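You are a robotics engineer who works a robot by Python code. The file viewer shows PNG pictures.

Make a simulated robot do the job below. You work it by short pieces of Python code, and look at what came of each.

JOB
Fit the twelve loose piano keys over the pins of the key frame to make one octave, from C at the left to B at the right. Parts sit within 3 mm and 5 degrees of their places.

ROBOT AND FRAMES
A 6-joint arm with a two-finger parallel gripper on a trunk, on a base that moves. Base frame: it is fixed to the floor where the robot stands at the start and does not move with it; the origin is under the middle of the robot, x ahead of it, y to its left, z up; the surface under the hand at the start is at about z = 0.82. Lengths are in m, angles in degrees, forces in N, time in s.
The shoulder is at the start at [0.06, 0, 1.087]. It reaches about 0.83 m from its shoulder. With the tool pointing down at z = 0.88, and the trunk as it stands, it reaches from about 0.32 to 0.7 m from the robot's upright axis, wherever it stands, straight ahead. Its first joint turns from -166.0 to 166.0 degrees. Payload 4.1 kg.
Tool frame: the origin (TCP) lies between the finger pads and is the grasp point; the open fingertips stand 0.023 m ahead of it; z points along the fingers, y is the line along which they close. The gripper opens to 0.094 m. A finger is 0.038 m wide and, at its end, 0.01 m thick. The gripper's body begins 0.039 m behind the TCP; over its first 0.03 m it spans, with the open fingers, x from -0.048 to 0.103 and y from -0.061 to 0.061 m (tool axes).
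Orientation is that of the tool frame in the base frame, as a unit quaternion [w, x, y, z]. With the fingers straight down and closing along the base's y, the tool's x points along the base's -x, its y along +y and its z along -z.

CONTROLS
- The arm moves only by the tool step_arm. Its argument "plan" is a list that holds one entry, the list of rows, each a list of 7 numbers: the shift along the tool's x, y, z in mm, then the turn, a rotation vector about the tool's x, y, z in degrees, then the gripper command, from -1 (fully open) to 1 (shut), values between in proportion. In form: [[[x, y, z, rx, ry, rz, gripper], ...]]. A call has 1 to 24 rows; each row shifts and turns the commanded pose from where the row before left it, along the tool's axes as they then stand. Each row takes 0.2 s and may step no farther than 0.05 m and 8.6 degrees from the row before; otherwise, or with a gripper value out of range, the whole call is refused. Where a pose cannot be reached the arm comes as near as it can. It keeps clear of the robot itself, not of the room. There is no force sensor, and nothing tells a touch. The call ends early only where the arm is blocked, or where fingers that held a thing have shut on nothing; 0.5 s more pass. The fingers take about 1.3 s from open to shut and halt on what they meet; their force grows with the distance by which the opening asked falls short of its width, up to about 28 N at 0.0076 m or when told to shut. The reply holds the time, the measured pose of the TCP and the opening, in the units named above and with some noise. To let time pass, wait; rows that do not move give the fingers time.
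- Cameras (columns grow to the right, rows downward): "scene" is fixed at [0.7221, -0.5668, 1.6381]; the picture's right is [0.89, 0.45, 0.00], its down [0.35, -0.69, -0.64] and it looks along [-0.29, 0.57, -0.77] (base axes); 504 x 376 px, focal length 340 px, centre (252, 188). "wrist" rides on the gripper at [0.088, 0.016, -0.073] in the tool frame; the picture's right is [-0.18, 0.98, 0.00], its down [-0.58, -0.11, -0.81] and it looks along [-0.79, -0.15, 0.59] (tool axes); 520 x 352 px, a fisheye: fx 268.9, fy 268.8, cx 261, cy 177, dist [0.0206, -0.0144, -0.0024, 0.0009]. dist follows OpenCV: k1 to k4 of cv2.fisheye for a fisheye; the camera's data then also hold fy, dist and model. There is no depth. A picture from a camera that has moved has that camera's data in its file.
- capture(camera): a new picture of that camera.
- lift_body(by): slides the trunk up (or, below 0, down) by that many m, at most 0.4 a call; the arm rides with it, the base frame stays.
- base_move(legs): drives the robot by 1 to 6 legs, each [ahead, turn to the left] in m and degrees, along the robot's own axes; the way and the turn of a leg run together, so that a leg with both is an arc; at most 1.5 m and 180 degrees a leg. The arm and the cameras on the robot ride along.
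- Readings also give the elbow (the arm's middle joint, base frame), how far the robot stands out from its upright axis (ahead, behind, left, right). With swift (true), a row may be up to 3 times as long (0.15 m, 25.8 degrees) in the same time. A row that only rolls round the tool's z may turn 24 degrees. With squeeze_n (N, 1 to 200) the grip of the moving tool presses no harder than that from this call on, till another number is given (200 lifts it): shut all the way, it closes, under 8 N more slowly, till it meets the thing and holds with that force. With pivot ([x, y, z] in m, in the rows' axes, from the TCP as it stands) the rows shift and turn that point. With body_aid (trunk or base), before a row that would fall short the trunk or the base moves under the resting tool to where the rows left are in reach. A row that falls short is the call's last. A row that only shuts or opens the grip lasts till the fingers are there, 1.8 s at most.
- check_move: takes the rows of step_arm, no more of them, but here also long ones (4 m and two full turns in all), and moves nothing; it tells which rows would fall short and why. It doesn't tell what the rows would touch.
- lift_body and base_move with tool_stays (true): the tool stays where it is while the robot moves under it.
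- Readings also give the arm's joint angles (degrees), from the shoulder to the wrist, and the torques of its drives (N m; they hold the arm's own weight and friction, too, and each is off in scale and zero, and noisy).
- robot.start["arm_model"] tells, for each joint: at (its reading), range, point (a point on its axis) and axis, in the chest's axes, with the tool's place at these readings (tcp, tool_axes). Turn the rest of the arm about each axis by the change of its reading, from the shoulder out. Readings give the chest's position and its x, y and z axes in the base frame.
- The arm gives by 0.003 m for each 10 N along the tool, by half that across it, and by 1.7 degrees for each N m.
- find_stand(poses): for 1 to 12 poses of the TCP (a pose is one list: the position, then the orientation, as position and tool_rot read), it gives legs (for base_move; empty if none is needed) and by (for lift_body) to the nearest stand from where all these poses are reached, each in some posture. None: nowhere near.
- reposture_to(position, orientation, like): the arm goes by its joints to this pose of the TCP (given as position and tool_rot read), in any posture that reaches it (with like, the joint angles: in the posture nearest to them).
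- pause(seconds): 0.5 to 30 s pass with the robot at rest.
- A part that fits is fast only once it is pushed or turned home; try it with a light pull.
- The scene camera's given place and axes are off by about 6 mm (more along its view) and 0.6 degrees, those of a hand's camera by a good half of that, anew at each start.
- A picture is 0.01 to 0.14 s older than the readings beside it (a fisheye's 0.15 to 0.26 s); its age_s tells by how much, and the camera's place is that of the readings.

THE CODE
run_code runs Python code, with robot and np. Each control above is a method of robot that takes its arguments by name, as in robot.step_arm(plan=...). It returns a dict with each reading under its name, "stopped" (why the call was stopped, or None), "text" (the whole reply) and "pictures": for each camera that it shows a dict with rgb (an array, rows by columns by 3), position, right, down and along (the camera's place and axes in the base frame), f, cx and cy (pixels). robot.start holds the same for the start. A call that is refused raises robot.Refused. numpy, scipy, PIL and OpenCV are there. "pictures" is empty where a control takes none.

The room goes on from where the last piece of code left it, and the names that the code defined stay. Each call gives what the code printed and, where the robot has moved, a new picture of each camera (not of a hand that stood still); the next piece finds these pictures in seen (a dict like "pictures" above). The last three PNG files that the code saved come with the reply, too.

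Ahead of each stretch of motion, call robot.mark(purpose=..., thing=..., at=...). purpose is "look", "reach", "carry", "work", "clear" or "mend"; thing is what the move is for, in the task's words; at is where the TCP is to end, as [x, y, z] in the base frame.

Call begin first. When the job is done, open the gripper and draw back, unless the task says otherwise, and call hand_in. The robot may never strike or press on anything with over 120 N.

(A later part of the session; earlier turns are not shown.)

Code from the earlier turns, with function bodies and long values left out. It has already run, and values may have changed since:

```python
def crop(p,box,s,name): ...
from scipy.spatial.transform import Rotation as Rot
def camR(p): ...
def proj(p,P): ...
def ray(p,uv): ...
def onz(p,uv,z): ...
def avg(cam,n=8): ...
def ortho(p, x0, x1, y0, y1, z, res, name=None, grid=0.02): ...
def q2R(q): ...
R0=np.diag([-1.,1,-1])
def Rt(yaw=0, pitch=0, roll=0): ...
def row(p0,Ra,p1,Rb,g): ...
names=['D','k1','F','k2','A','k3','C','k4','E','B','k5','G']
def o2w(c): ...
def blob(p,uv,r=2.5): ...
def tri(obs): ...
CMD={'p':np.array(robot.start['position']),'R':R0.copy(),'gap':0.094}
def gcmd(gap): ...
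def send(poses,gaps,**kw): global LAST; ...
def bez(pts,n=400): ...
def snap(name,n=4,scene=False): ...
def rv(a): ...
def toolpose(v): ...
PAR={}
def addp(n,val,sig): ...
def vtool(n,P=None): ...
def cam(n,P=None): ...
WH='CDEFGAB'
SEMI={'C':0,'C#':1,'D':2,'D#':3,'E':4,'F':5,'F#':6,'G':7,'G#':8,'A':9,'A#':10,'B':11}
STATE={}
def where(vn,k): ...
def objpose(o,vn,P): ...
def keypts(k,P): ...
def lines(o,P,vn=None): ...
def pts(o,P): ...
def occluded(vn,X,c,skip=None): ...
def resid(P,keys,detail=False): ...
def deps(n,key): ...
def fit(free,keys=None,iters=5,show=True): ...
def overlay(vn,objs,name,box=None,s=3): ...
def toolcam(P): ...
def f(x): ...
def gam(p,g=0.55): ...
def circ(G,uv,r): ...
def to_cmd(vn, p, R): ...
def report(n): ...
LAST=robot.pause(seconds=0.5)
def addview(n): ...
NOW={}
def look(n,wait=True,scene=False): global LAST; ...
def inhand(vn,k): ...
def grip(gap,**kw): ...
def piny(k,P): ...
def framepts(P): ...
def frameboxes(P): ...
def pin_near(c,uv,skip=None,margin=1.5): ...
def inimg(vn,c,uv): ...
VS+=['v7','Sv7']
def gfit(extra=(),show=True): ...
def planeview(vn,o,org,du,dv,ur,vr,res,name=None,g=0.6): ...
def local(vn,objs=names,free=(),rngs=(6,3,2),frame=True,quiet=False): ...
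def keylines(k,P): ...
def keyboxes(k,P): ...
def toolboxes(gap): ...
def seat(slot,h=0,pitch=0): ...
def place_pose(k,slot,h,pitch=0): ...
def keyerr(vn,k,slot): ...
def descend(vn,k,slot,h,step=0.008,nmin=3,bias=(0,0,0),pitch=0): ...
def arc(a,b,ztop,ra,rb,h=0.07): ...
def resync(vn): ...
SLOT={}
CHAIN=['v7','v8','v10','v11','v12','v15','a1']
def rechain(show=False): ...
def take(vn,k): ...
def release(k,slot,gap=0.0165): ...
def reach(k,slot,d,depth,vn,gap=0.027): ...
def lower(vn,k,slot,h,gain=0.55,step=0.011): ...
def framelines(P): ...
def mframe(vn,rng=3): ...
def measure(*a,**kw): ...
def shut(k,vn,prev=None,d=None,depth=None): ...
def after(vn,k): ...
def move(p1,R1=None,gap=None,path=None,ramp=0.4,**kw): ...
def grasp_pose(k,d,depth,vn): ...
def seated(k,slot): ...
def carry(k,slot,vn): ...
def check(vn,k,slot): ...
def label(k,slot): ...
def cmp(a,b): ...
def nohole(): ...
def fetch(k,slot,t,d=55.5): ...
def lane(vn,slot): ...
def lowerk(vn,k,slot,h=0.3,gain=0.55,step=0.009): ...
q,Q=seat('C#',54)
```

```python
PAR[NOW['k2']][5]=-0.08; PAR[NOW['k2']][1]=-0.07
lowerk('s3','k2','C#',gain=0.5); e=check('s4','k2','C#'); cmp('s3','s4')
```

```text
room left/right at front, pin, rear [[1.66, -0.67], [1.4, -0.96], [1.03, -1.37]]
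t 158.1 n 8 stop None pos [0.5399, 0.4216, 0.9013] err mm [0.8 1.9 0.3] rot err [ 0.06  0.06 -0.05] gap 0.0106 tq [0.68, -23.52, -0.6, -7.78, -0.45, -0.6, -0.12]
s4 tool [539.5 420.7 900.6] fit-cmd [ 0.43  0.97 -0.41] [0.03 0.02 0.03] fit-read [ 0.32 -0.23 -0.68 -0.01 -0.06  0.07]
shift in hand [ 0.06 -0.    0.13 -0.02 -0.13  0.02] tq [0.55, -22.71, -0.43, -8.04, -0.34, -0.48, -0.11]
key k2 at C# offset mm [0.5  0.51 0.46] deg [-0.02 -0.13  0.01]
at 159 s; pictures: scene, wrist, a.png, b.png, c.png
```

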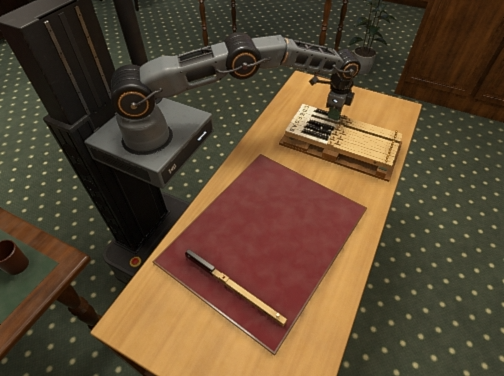

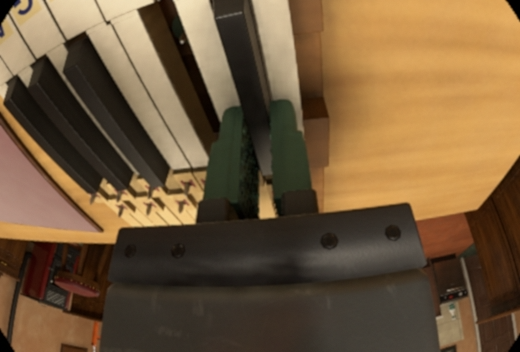

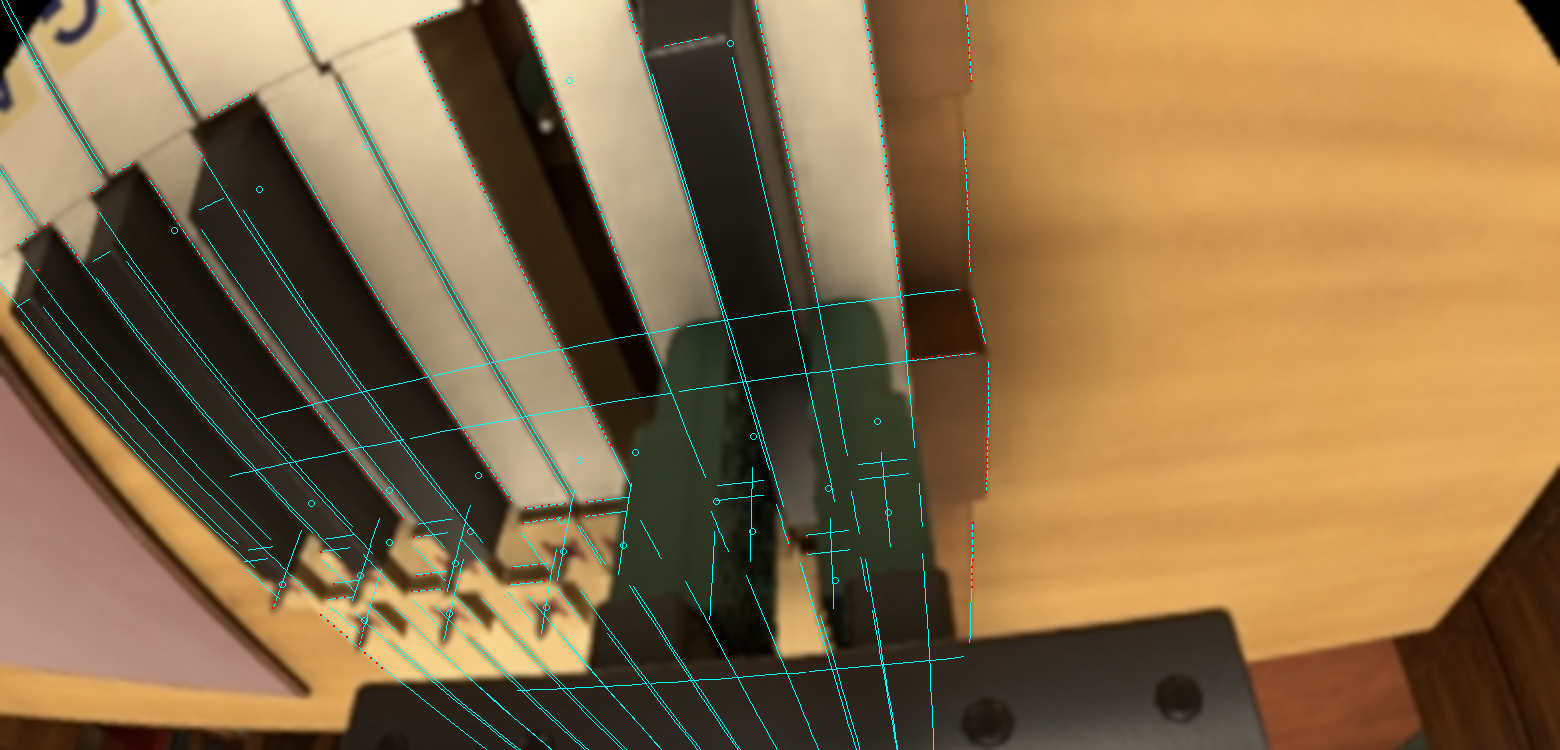

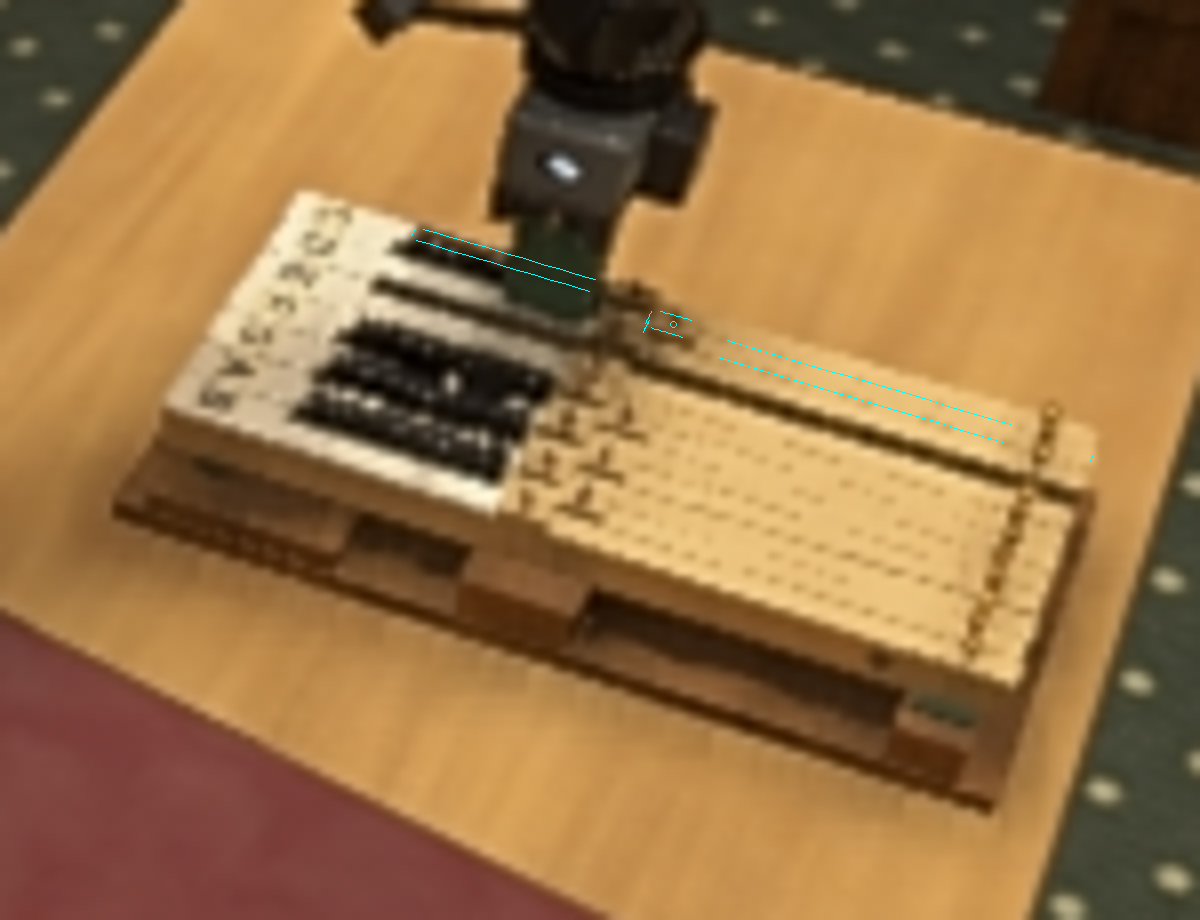

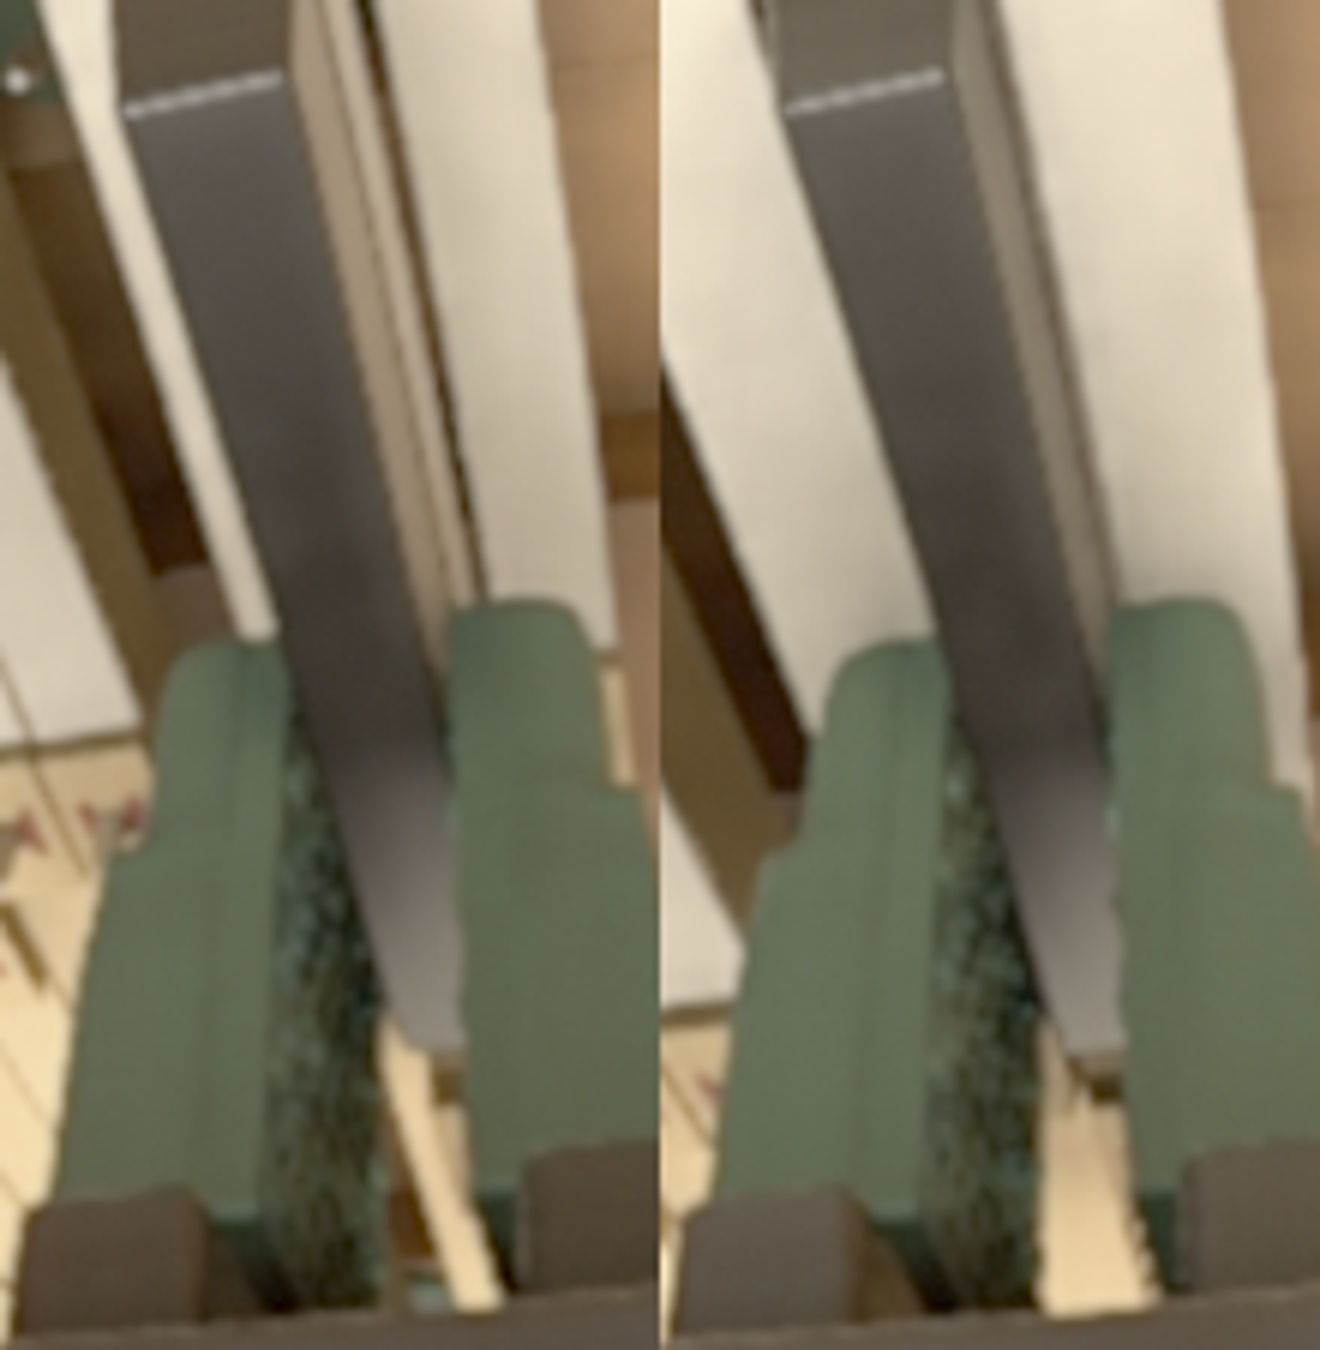

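```python
def take(vn,k):
    local(vn,[k],frame=False,rngs=(6,3,2)); h=inhand(vn,k); h1=inhand(vn[0]+'1',k); print('open',h1.round(2),'shut',h.round(2))
    addp('hand'+k,[h[0],-0.05,h[2],0,(h[4]+h1[4])/2,-0.05],[.2,.2,.2,.2,.1,.1]); NOW[k]='hand'+k; STATE[vn][k]='hand'+k
    local(vn,[k],free=['hand'+k],frame=False,rngs=(3,2)); VS.append(vn)
release('k2','C#',0.019); fetch('k1','D#','t',d=56)
```

```text
t 159.4 n 1 stop None pos [0.5402, 0.4215, 0.9009] err mm [ 1.1  1.8 -0.1] rot err [ 0.06 -0.05 -0.16] gap 0.02 tq [0.0, -22.42, -0.68, -8.05, -0.06, 0.07, -0.09]
t 164.6 n 24 stop None pos [0.4378, -0.2644, 0.8736] err mm [ 0.6 -1.1  0.1] rot err [-0.23  0.02  0.16] gap 0.0266 tq [-0.28, -17.23, -0.23, -6.08, -0.08, 0.02, -0.08]
t1 tool [ 439.  -263.5  873.2] fit-cmd [ 1.78 -0.26 -0.25] [-0.24 -0.01  0.08] fit-read [ 1.03 -0.16 -0.64 -0.04  0.03 -0.12]
   sd [0.07 0.05 0.15 0.1  0.09 0.03]
[ 54.16   0.1  -48.17   0.24   0.05  -0.08] depth 9.7
t 166.1 n 1 stop None pos [0.4378, -0.2645, 0.8734] err mm [ 0.6 -1.2 -0.1] rot err [-0.23  0.02  0.16] gap 0.0102 tq [-0.34, -17.97, -0.56, -6.42, -0.05, 0.17, -0.04]
t2 tool [ 439.  -263.6  873.1] fit-cmd [ 1.79 -0.29 -0.4 ] [-0.21 -0.07  0.08] fit-read [ 1.04 -0.19 -0.69 -0.01 -0.02 -0.12]
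   sd [0.08 0.08 0.18 0.1  0.09 0.05]
open [ 54.16   0.1  -48.17   0.24   0.05  -0.08] shut [ 54.09   0.11 -48.08   0.2    0.11  -0.08]
n 21 median px 0.142 rms 0.243
  handk1 [ 54.07   0.03 -48.05  -0.03   0.11  -0.04] +- [0.11 0.11 0.12 0.18 0.08 0.05]
t2 tool [ 438.  -263.4  873.8] fit-cmd [ 0.75 -0.1   0.29] [-0.2  -0.05  0.2 ] fit-read [0. 0. 0. 0. 0. 0.]
   sd [0.6 0.6 0.6 0.1 0.1 0.1]
t 171.1 n 24 stop None pos [0.5414, 0.3929, 0.9419] err mm [-0.6  0.3 -0.3] rot err [-0.14 -0.01 -0.05] gap 0.0102 tq [-0.31, -22.94, -0.73, -8.72, -0.03, -0.04, -0.09]
key k1 at D# offset mm [ 0.05  0.49 41.42] deg [-0.22  0.27 -0.23]
t3 tool [541.8 393.5 942.4] fit-cmd [-0.16  0.88  0.22] [-0.21 -0.07 -0.25] fit-read [ 0.45  0.45  1.17 -0.04  0.01 -0.08]
shift in hand [ 0.16 -0.   -0.25  0.02  0.34  0.  ]
key k1 at D# offset mm [ 0.1  0.5 41.5] deg [-0.18  0.27 -0.24]
{'C': 0.19, 'k2': 0.09, 'k4': 0.08, 'G': 0.27, 'F': 0.16, 'k1': 0.05, 'D': 0.43, 'A': 0.08, 'k5': 0.06, 'frame': 0.11, 'B': 0.07}
at 172 s; pictures: scene, wrist, a.png, b.png, c.png
```

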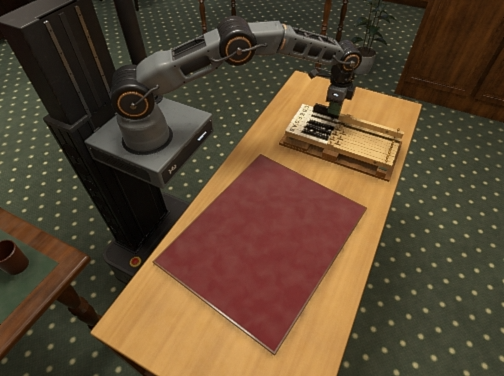

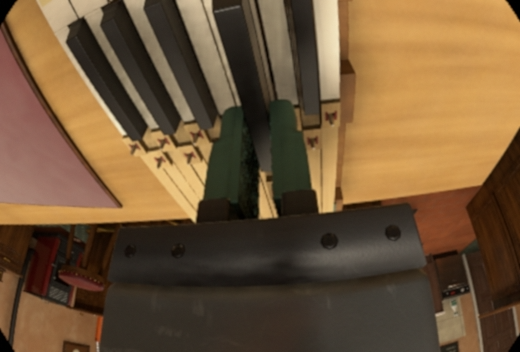

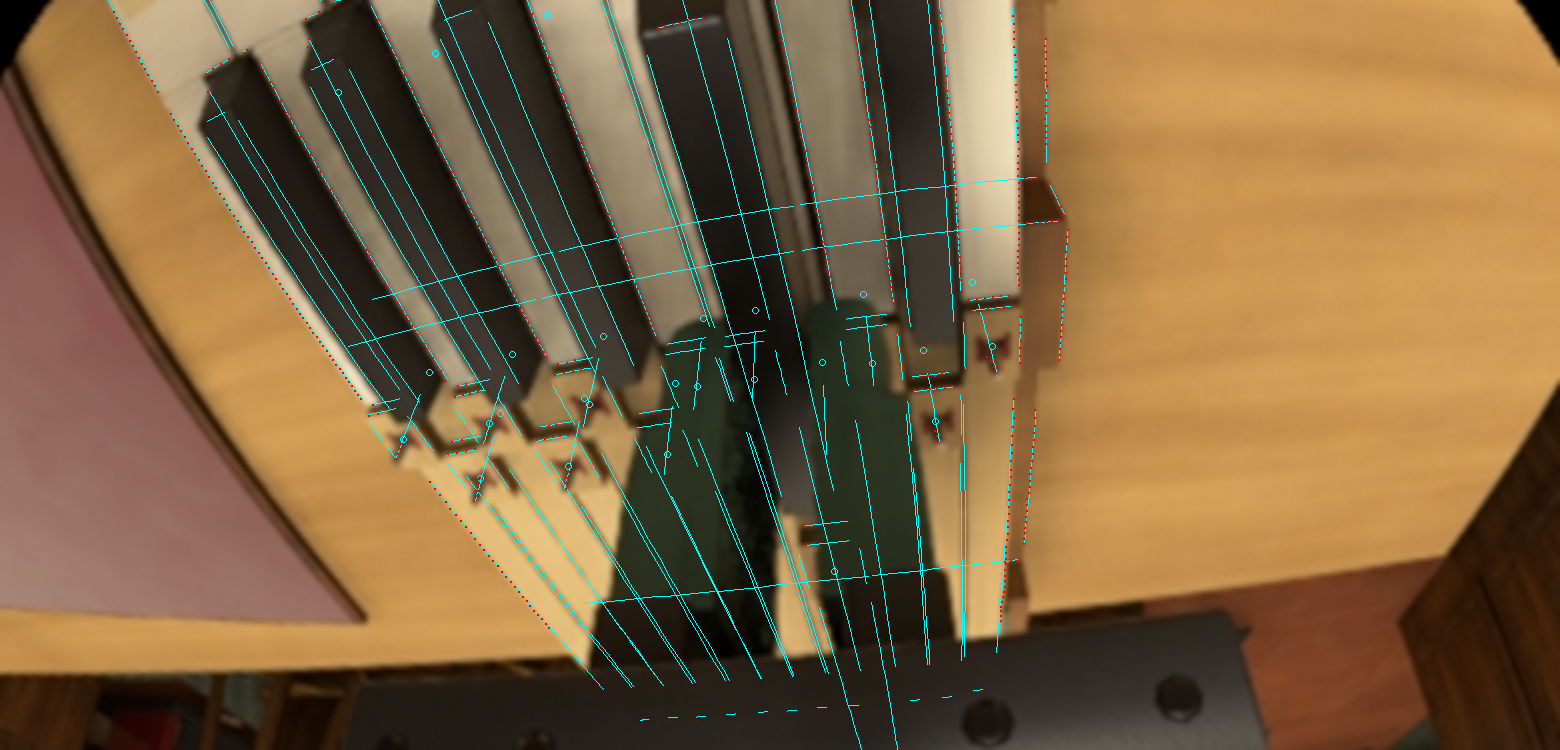

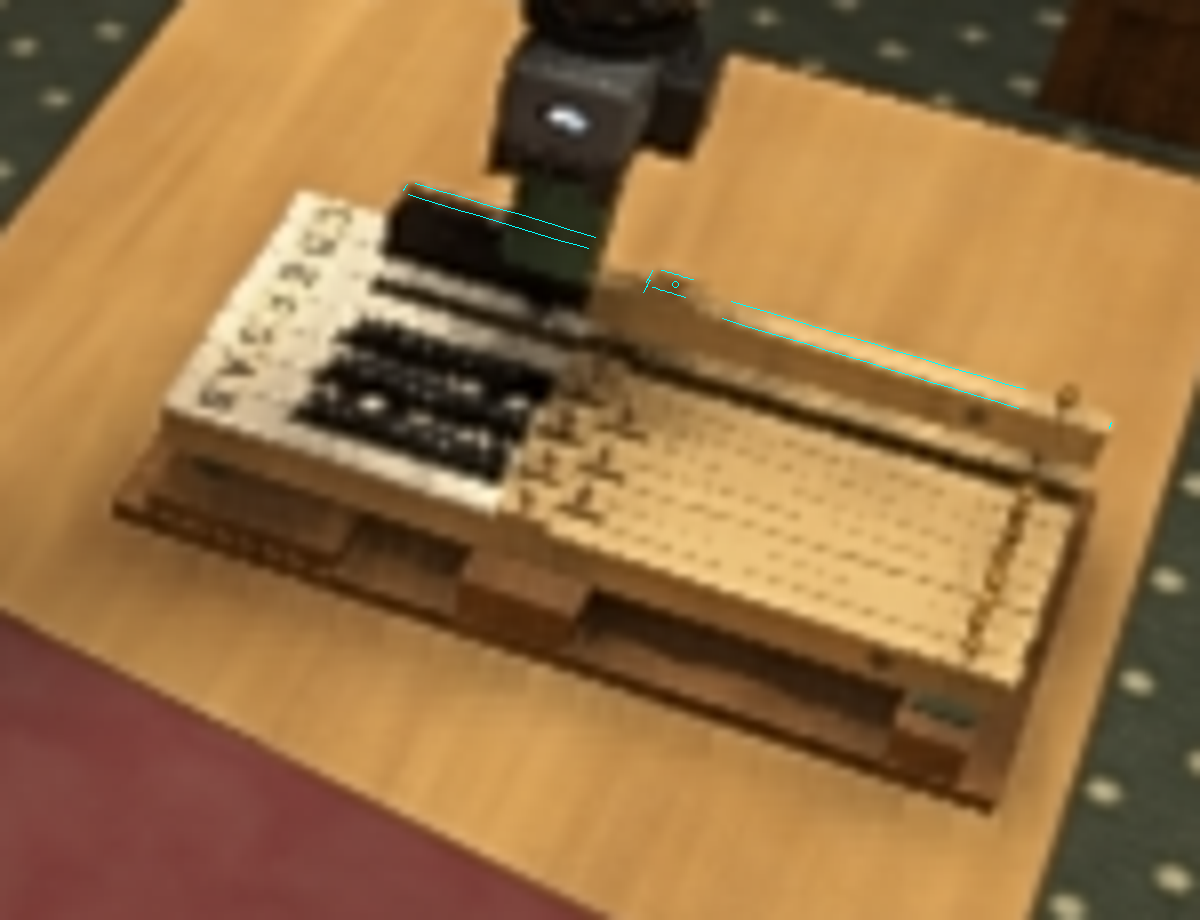

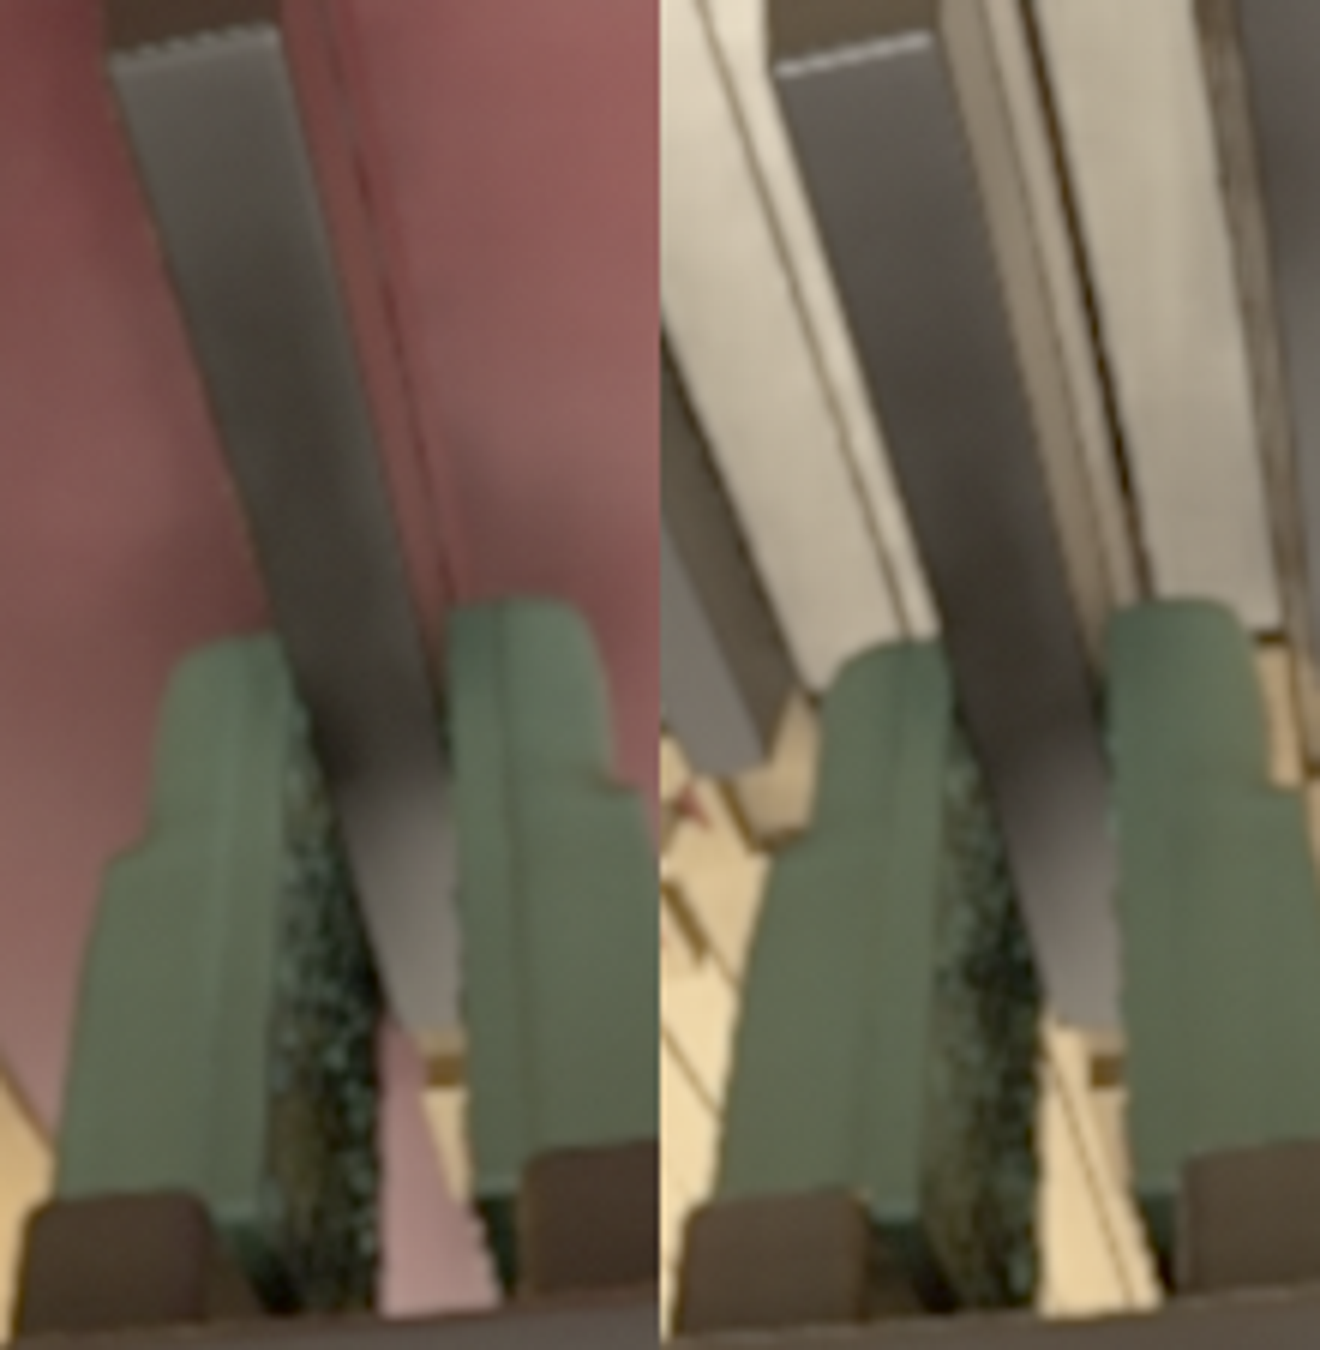

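```python
PAR[NOW['k1']][:]=(PAR[NOW['k1']]+PAR['handk1'])/2
lowerk('t3','k1','D#',gain=0.5); e=check('t4','k1','D#'); cmp('t3','t4')
```

```text
room left/right at front, pin, rear [[1.76, -0.95], [1.51, -0.89], [1.15, -0.81]]
t 173.4 n 8 stop None pos [0.5421, 0.3924, 0.9024] err mm [0.3 0.3 1.5] rot err [-0.12  0.13 -0.09] gap 0.0102 tq [1.4, -22.96, -0.89, -7.25, -0.36, 0.12, -0.17]
t4 tool [541.5 392.6 901.4] fit-cmd [-0.27  0.53  0.55] [-0.13  0.05 -0.13] fit-read [-0.31 -0.17 -0.04 -0.12  0.02 -0.04]
shift in hand [ 0.05 -0.   -0.1  -0.01  0.2   0.01] tq [1.37, -22.14, -0.71, -7.05, -0.5, 0.19, -0.07]
key k1 at D# offset mm [-0.2   0.15  0.61] deg [-0.03  0.28  0.15]
at 174 s; pictures: scene, wrist, a.png, b.png, c.png
```

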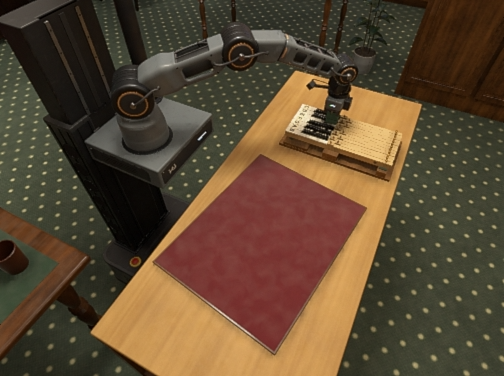

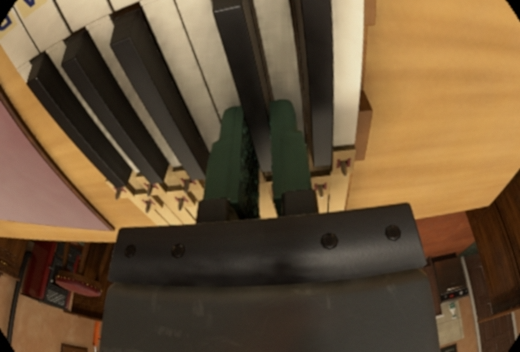

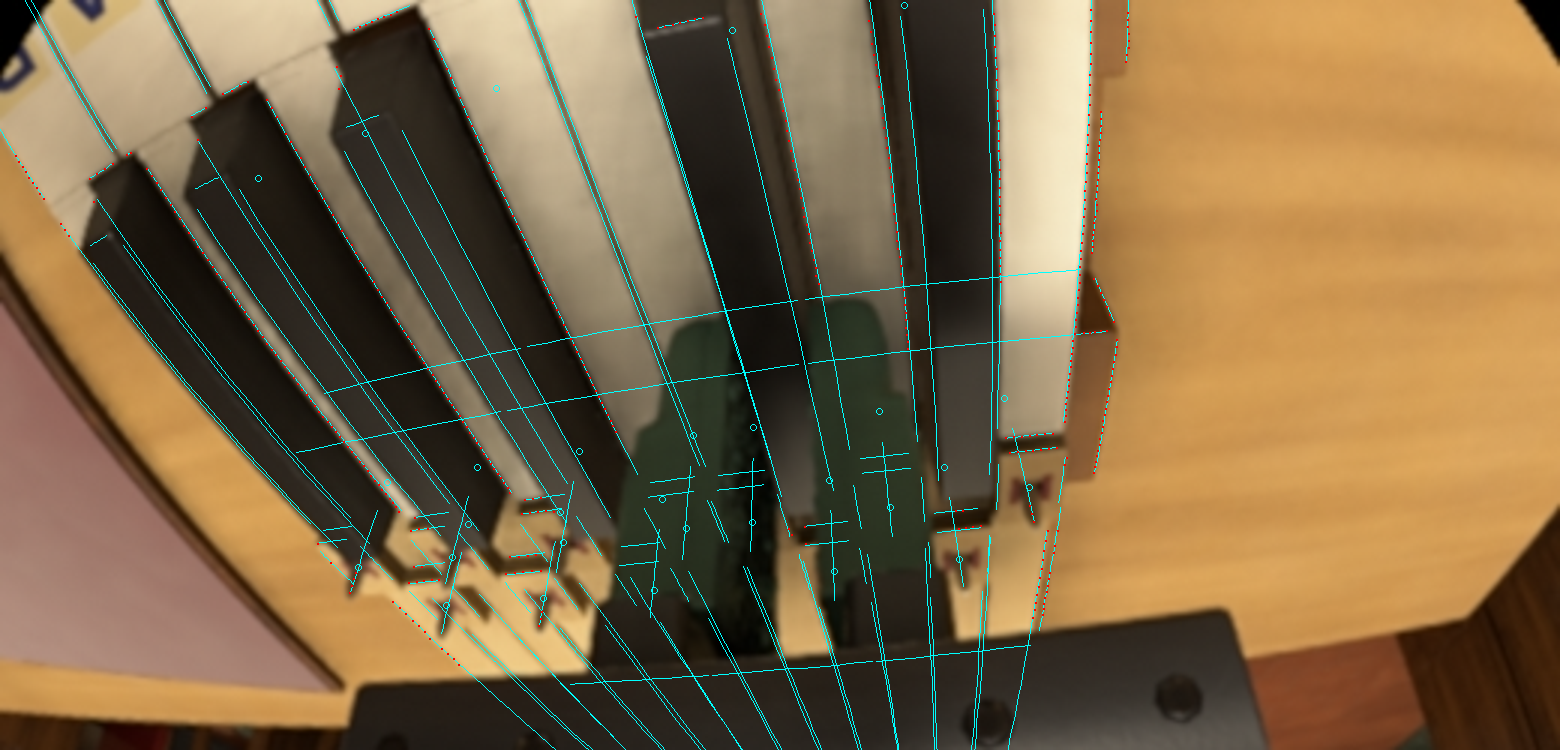

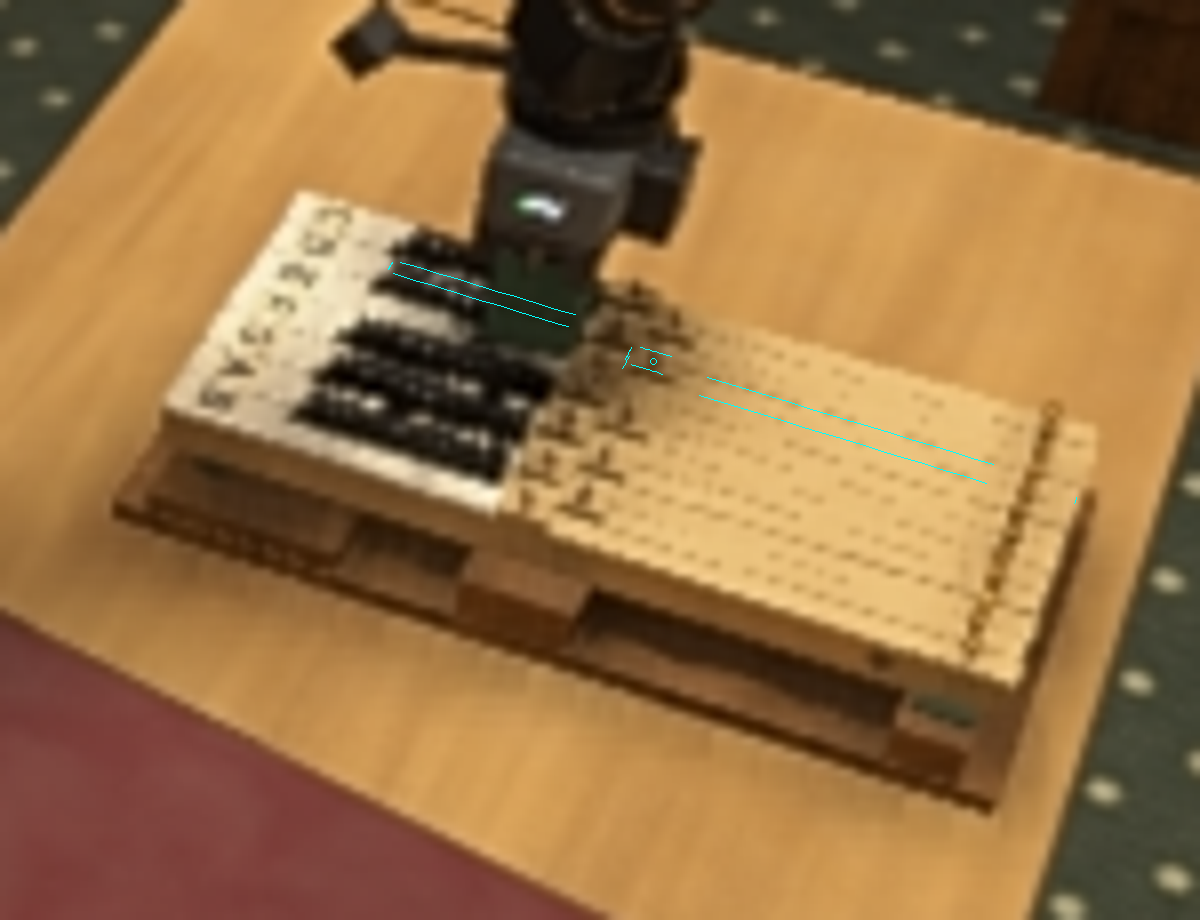

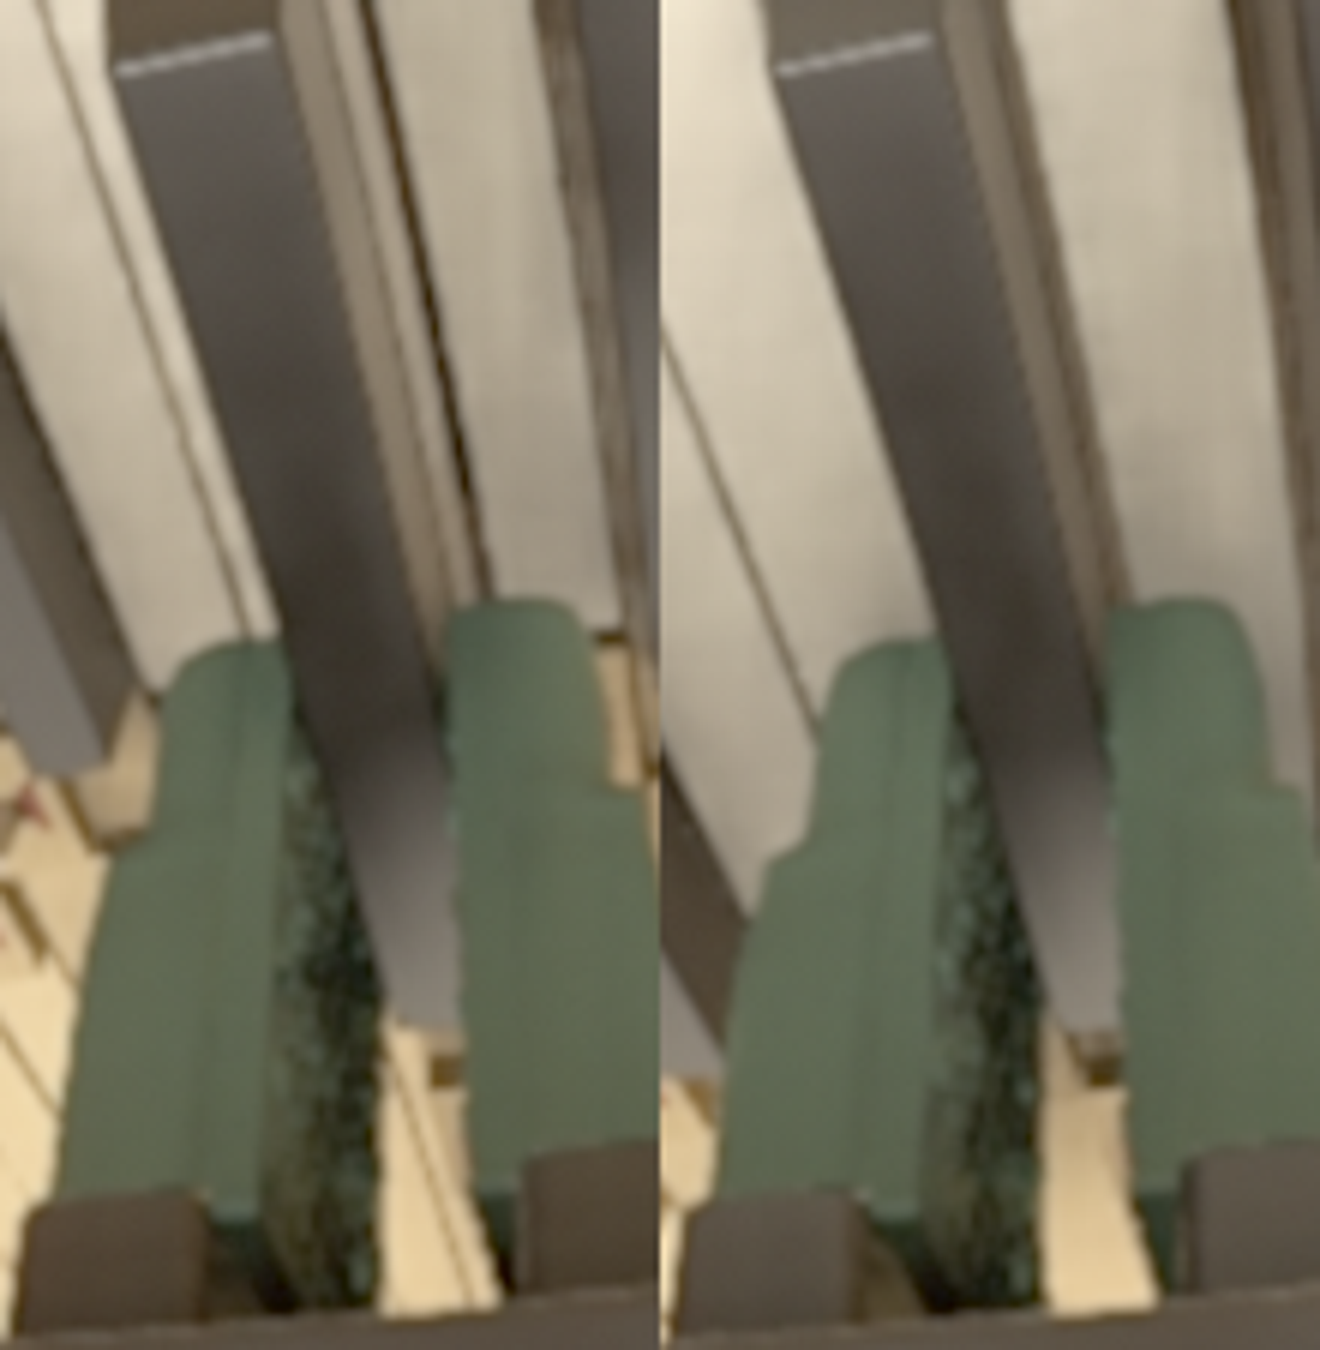

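```python
release('k1','D#',0.019)
p=np.array([0.425,0.345,1.0]); robot.mark(purpose='clear',thing='piano keys',at=p.tolist())
c0=CMD['p'].copy()
move(p,Rt(0),0.094,path=np.vstack([bez([c0,c0+[0,0,0.025]],50),bez([c0+[0,0,0.025],c0+[0,0,0.08],p],200)]),step=0.04,gfrac=0.2)
look('z',scene=True); print(LAST['finger_gap'])
local('z',free=['set'+k for k in SLOT],quiet=True); report('z')
for k in sorted(SLOT,key=lambda k:SEMI[SLOT[k]]): keyerr('z',k,SLOT[k])
# overlay of the ideal places
keep={k:PAR['set'+k].copy() for k in SLOT}
for k in SLOT: PAR['set'+k][:]=np.r_[seat(SLOT[k],0.35)[0]*1000,0,0,PAR['frame'][3]]
overlay('z',names,'a.png',(90,0,430,220),4.5); overlay('Sz',names,'b.png',(265,85,415,195),8)
for k in SLOT: PAR['set'+k][:]=keep[k]
ortho(cam('z'),0.40,0.80,0.24,0.48,0.8765,0.0003,'c.png',0.02)
```

```text
t 174.7 n 1 stop None pos [0.5415, 0.3916, 0.9008] err mm [-0.3 -0.5 -0.1] rot err [-0.01  0.01 -0.2 ] gap 0.0195 tq [-0.12, -22.21, -0.79, -8.23, -0.17, 0.12, -0.03]
t 176.6 n 8 stop None pos [0.4229, 0.3447, 0.9989] err mm [-2.1 -0.3 -1.1] rot err [ 0.   -0.11  0.  ] gap 0.0939 tq [-0.36, -17.16, -0.78, -8.29, 0.07, 0.15, -0.08]
0.0939
z tool [424.1 344.4 998.6] fit-cmd [-0.87 -0.64 -1.42] [-0.01  0.07 -0.17] fit-read [ 0.91 -0.17  0.07  0.04  0.07 -0.07]
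key C at C offset mm [-1.03 -0.09  0.46] deg [-0.34 -0.07  0.04]
key k2 at C# offset mm [0.21 0.04 0.43] deg [-0.   -0.02  0.  ]
key D at D offset mm [0.07 0.02 0.46] deg [-0.4   0.09 -0.15]
key k1 at D# offset mm [ 0.05 -0.    0.6 ] deg [ 0.23 -0.15 -0.02]
key E at E offset mm [0.12 0.05 0.54] deg [-0.25  0.04  0.13]
key F at F offset mm [-0.27  0.21  0.45] deg [ 0.08 -0.   -0.03]
key k3 at F# offset mm [-0.08  0.03  0.52] deg [ 0.07 -0.15 -0.01]
key G at G offset mm [-0.29  0.26  0.32] deg [-0.6   0.04  0.  ]
key k4 at G# offset mm [-0.78  0.05  0.26] deg [-0.01 -0.13 -0.  ]
key A at A offset mm [ 0.08 -0.04  0.63] deg [-0.02  0.09 -0.02]
key k5 at A# offset mm [-1.06  0.09  0.22] deg [ 0.12 -0.1  -0.01]
key B at B offset mm [0.27 0.28 0.55] deg [0.45 0.01 0.01]
at 177 s; pictures: scene, wrist, a.png, b.png, c.png
```

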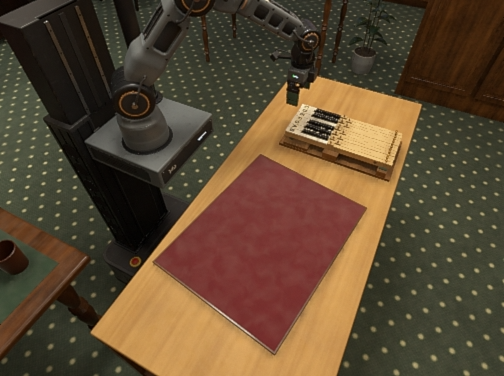

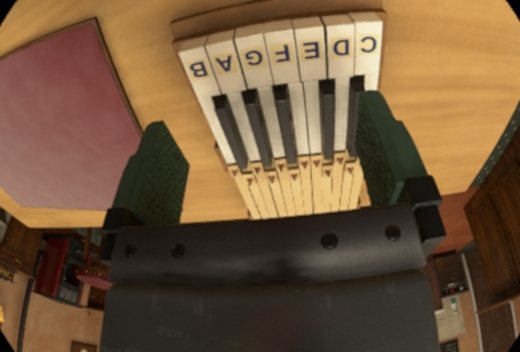

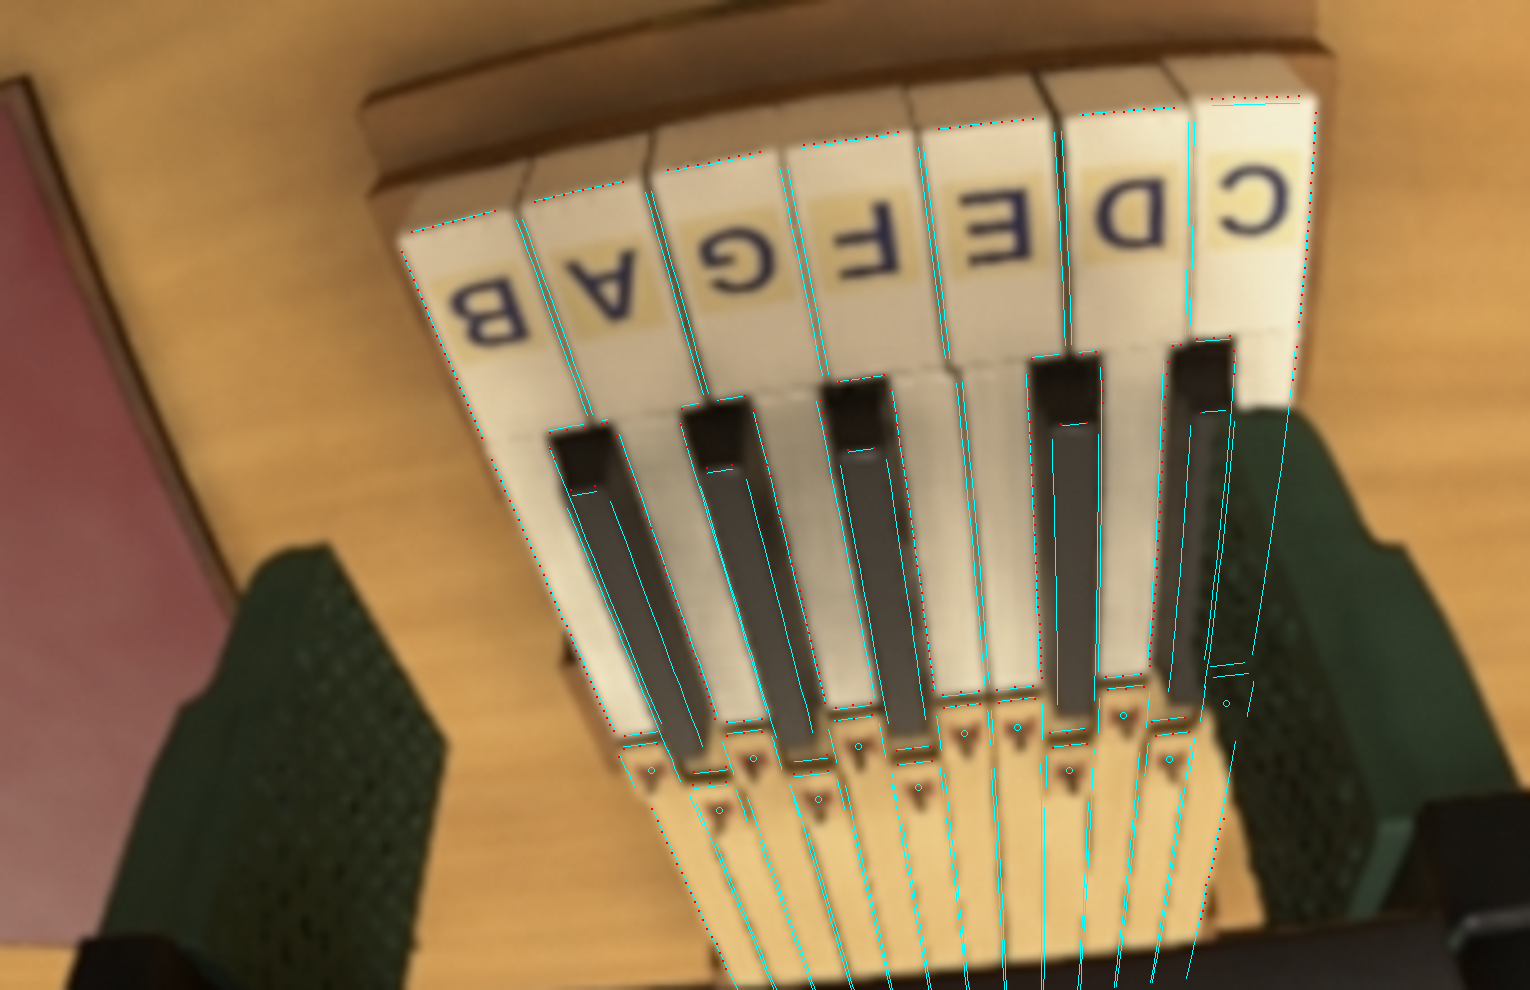

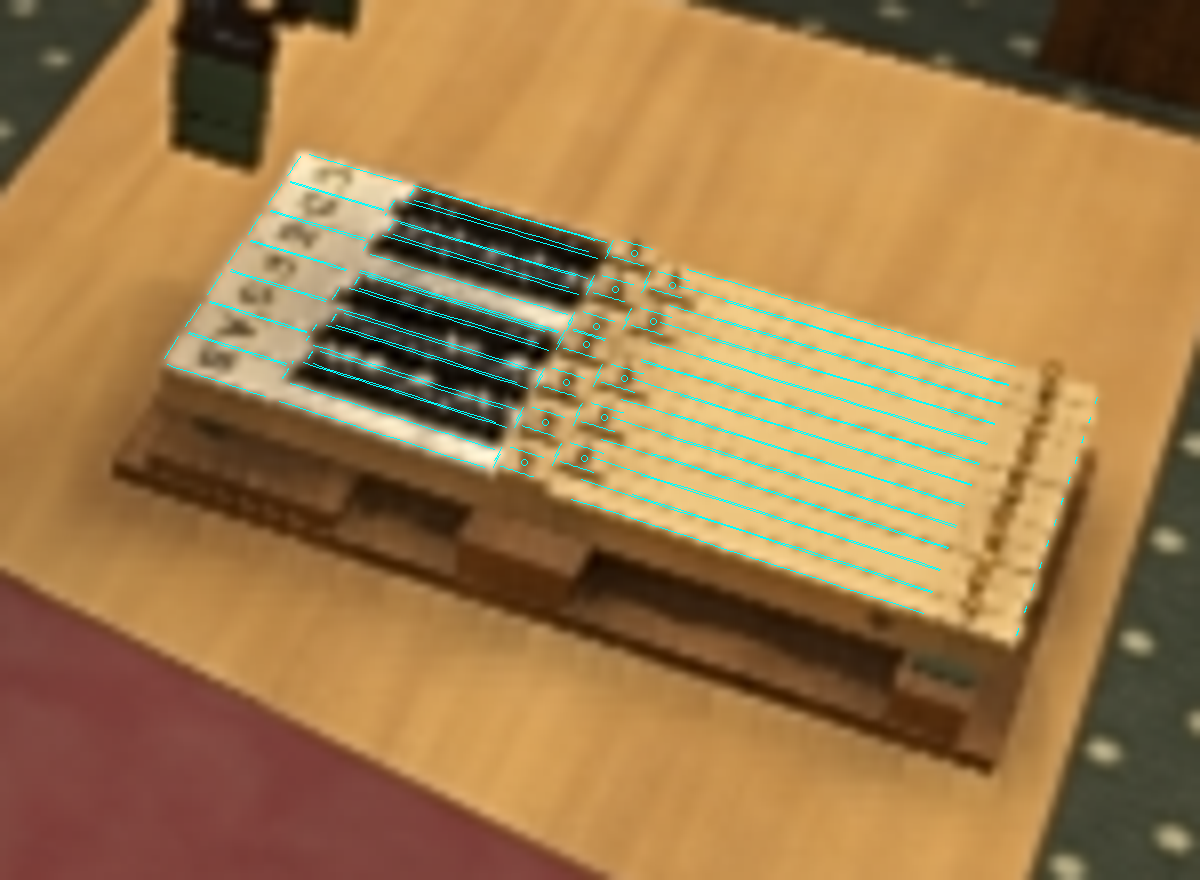

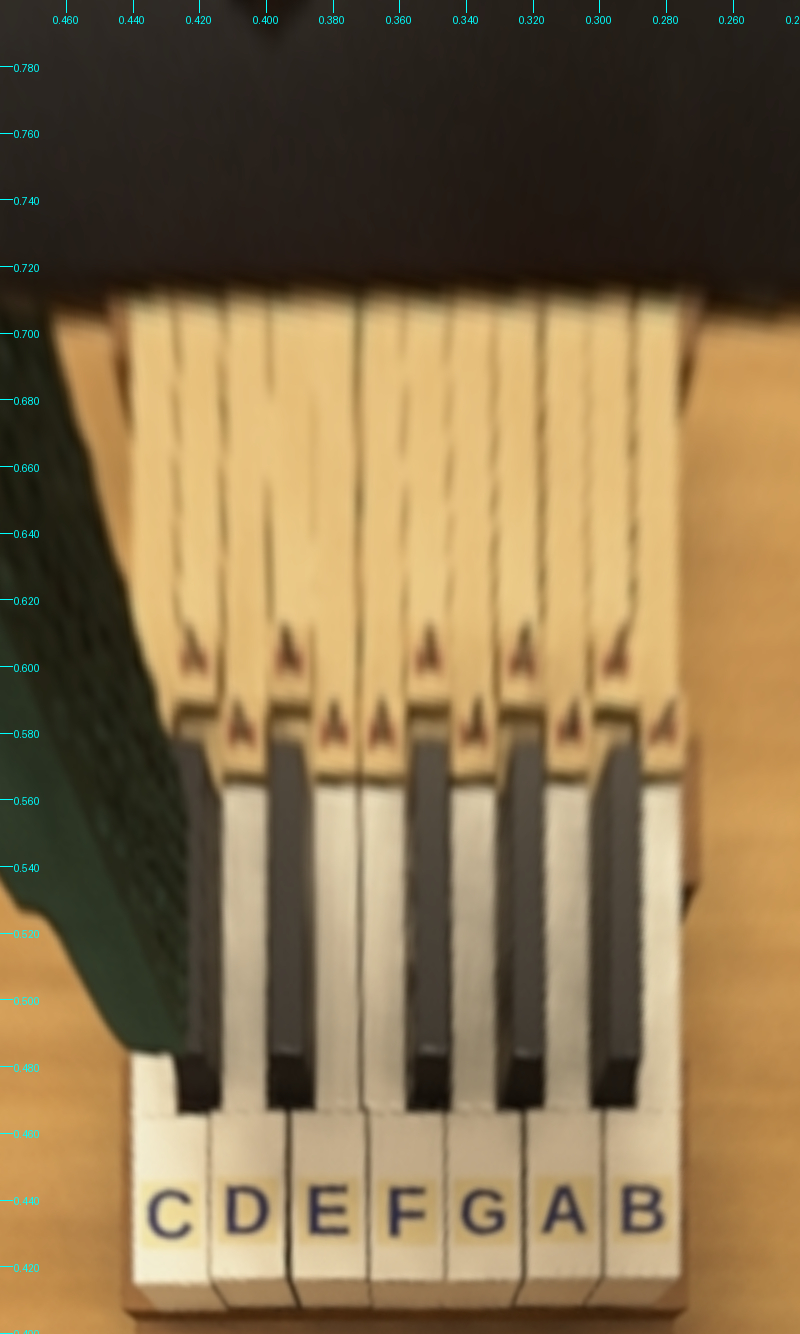

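Request:
hand_in()

```text
Handed in.
```

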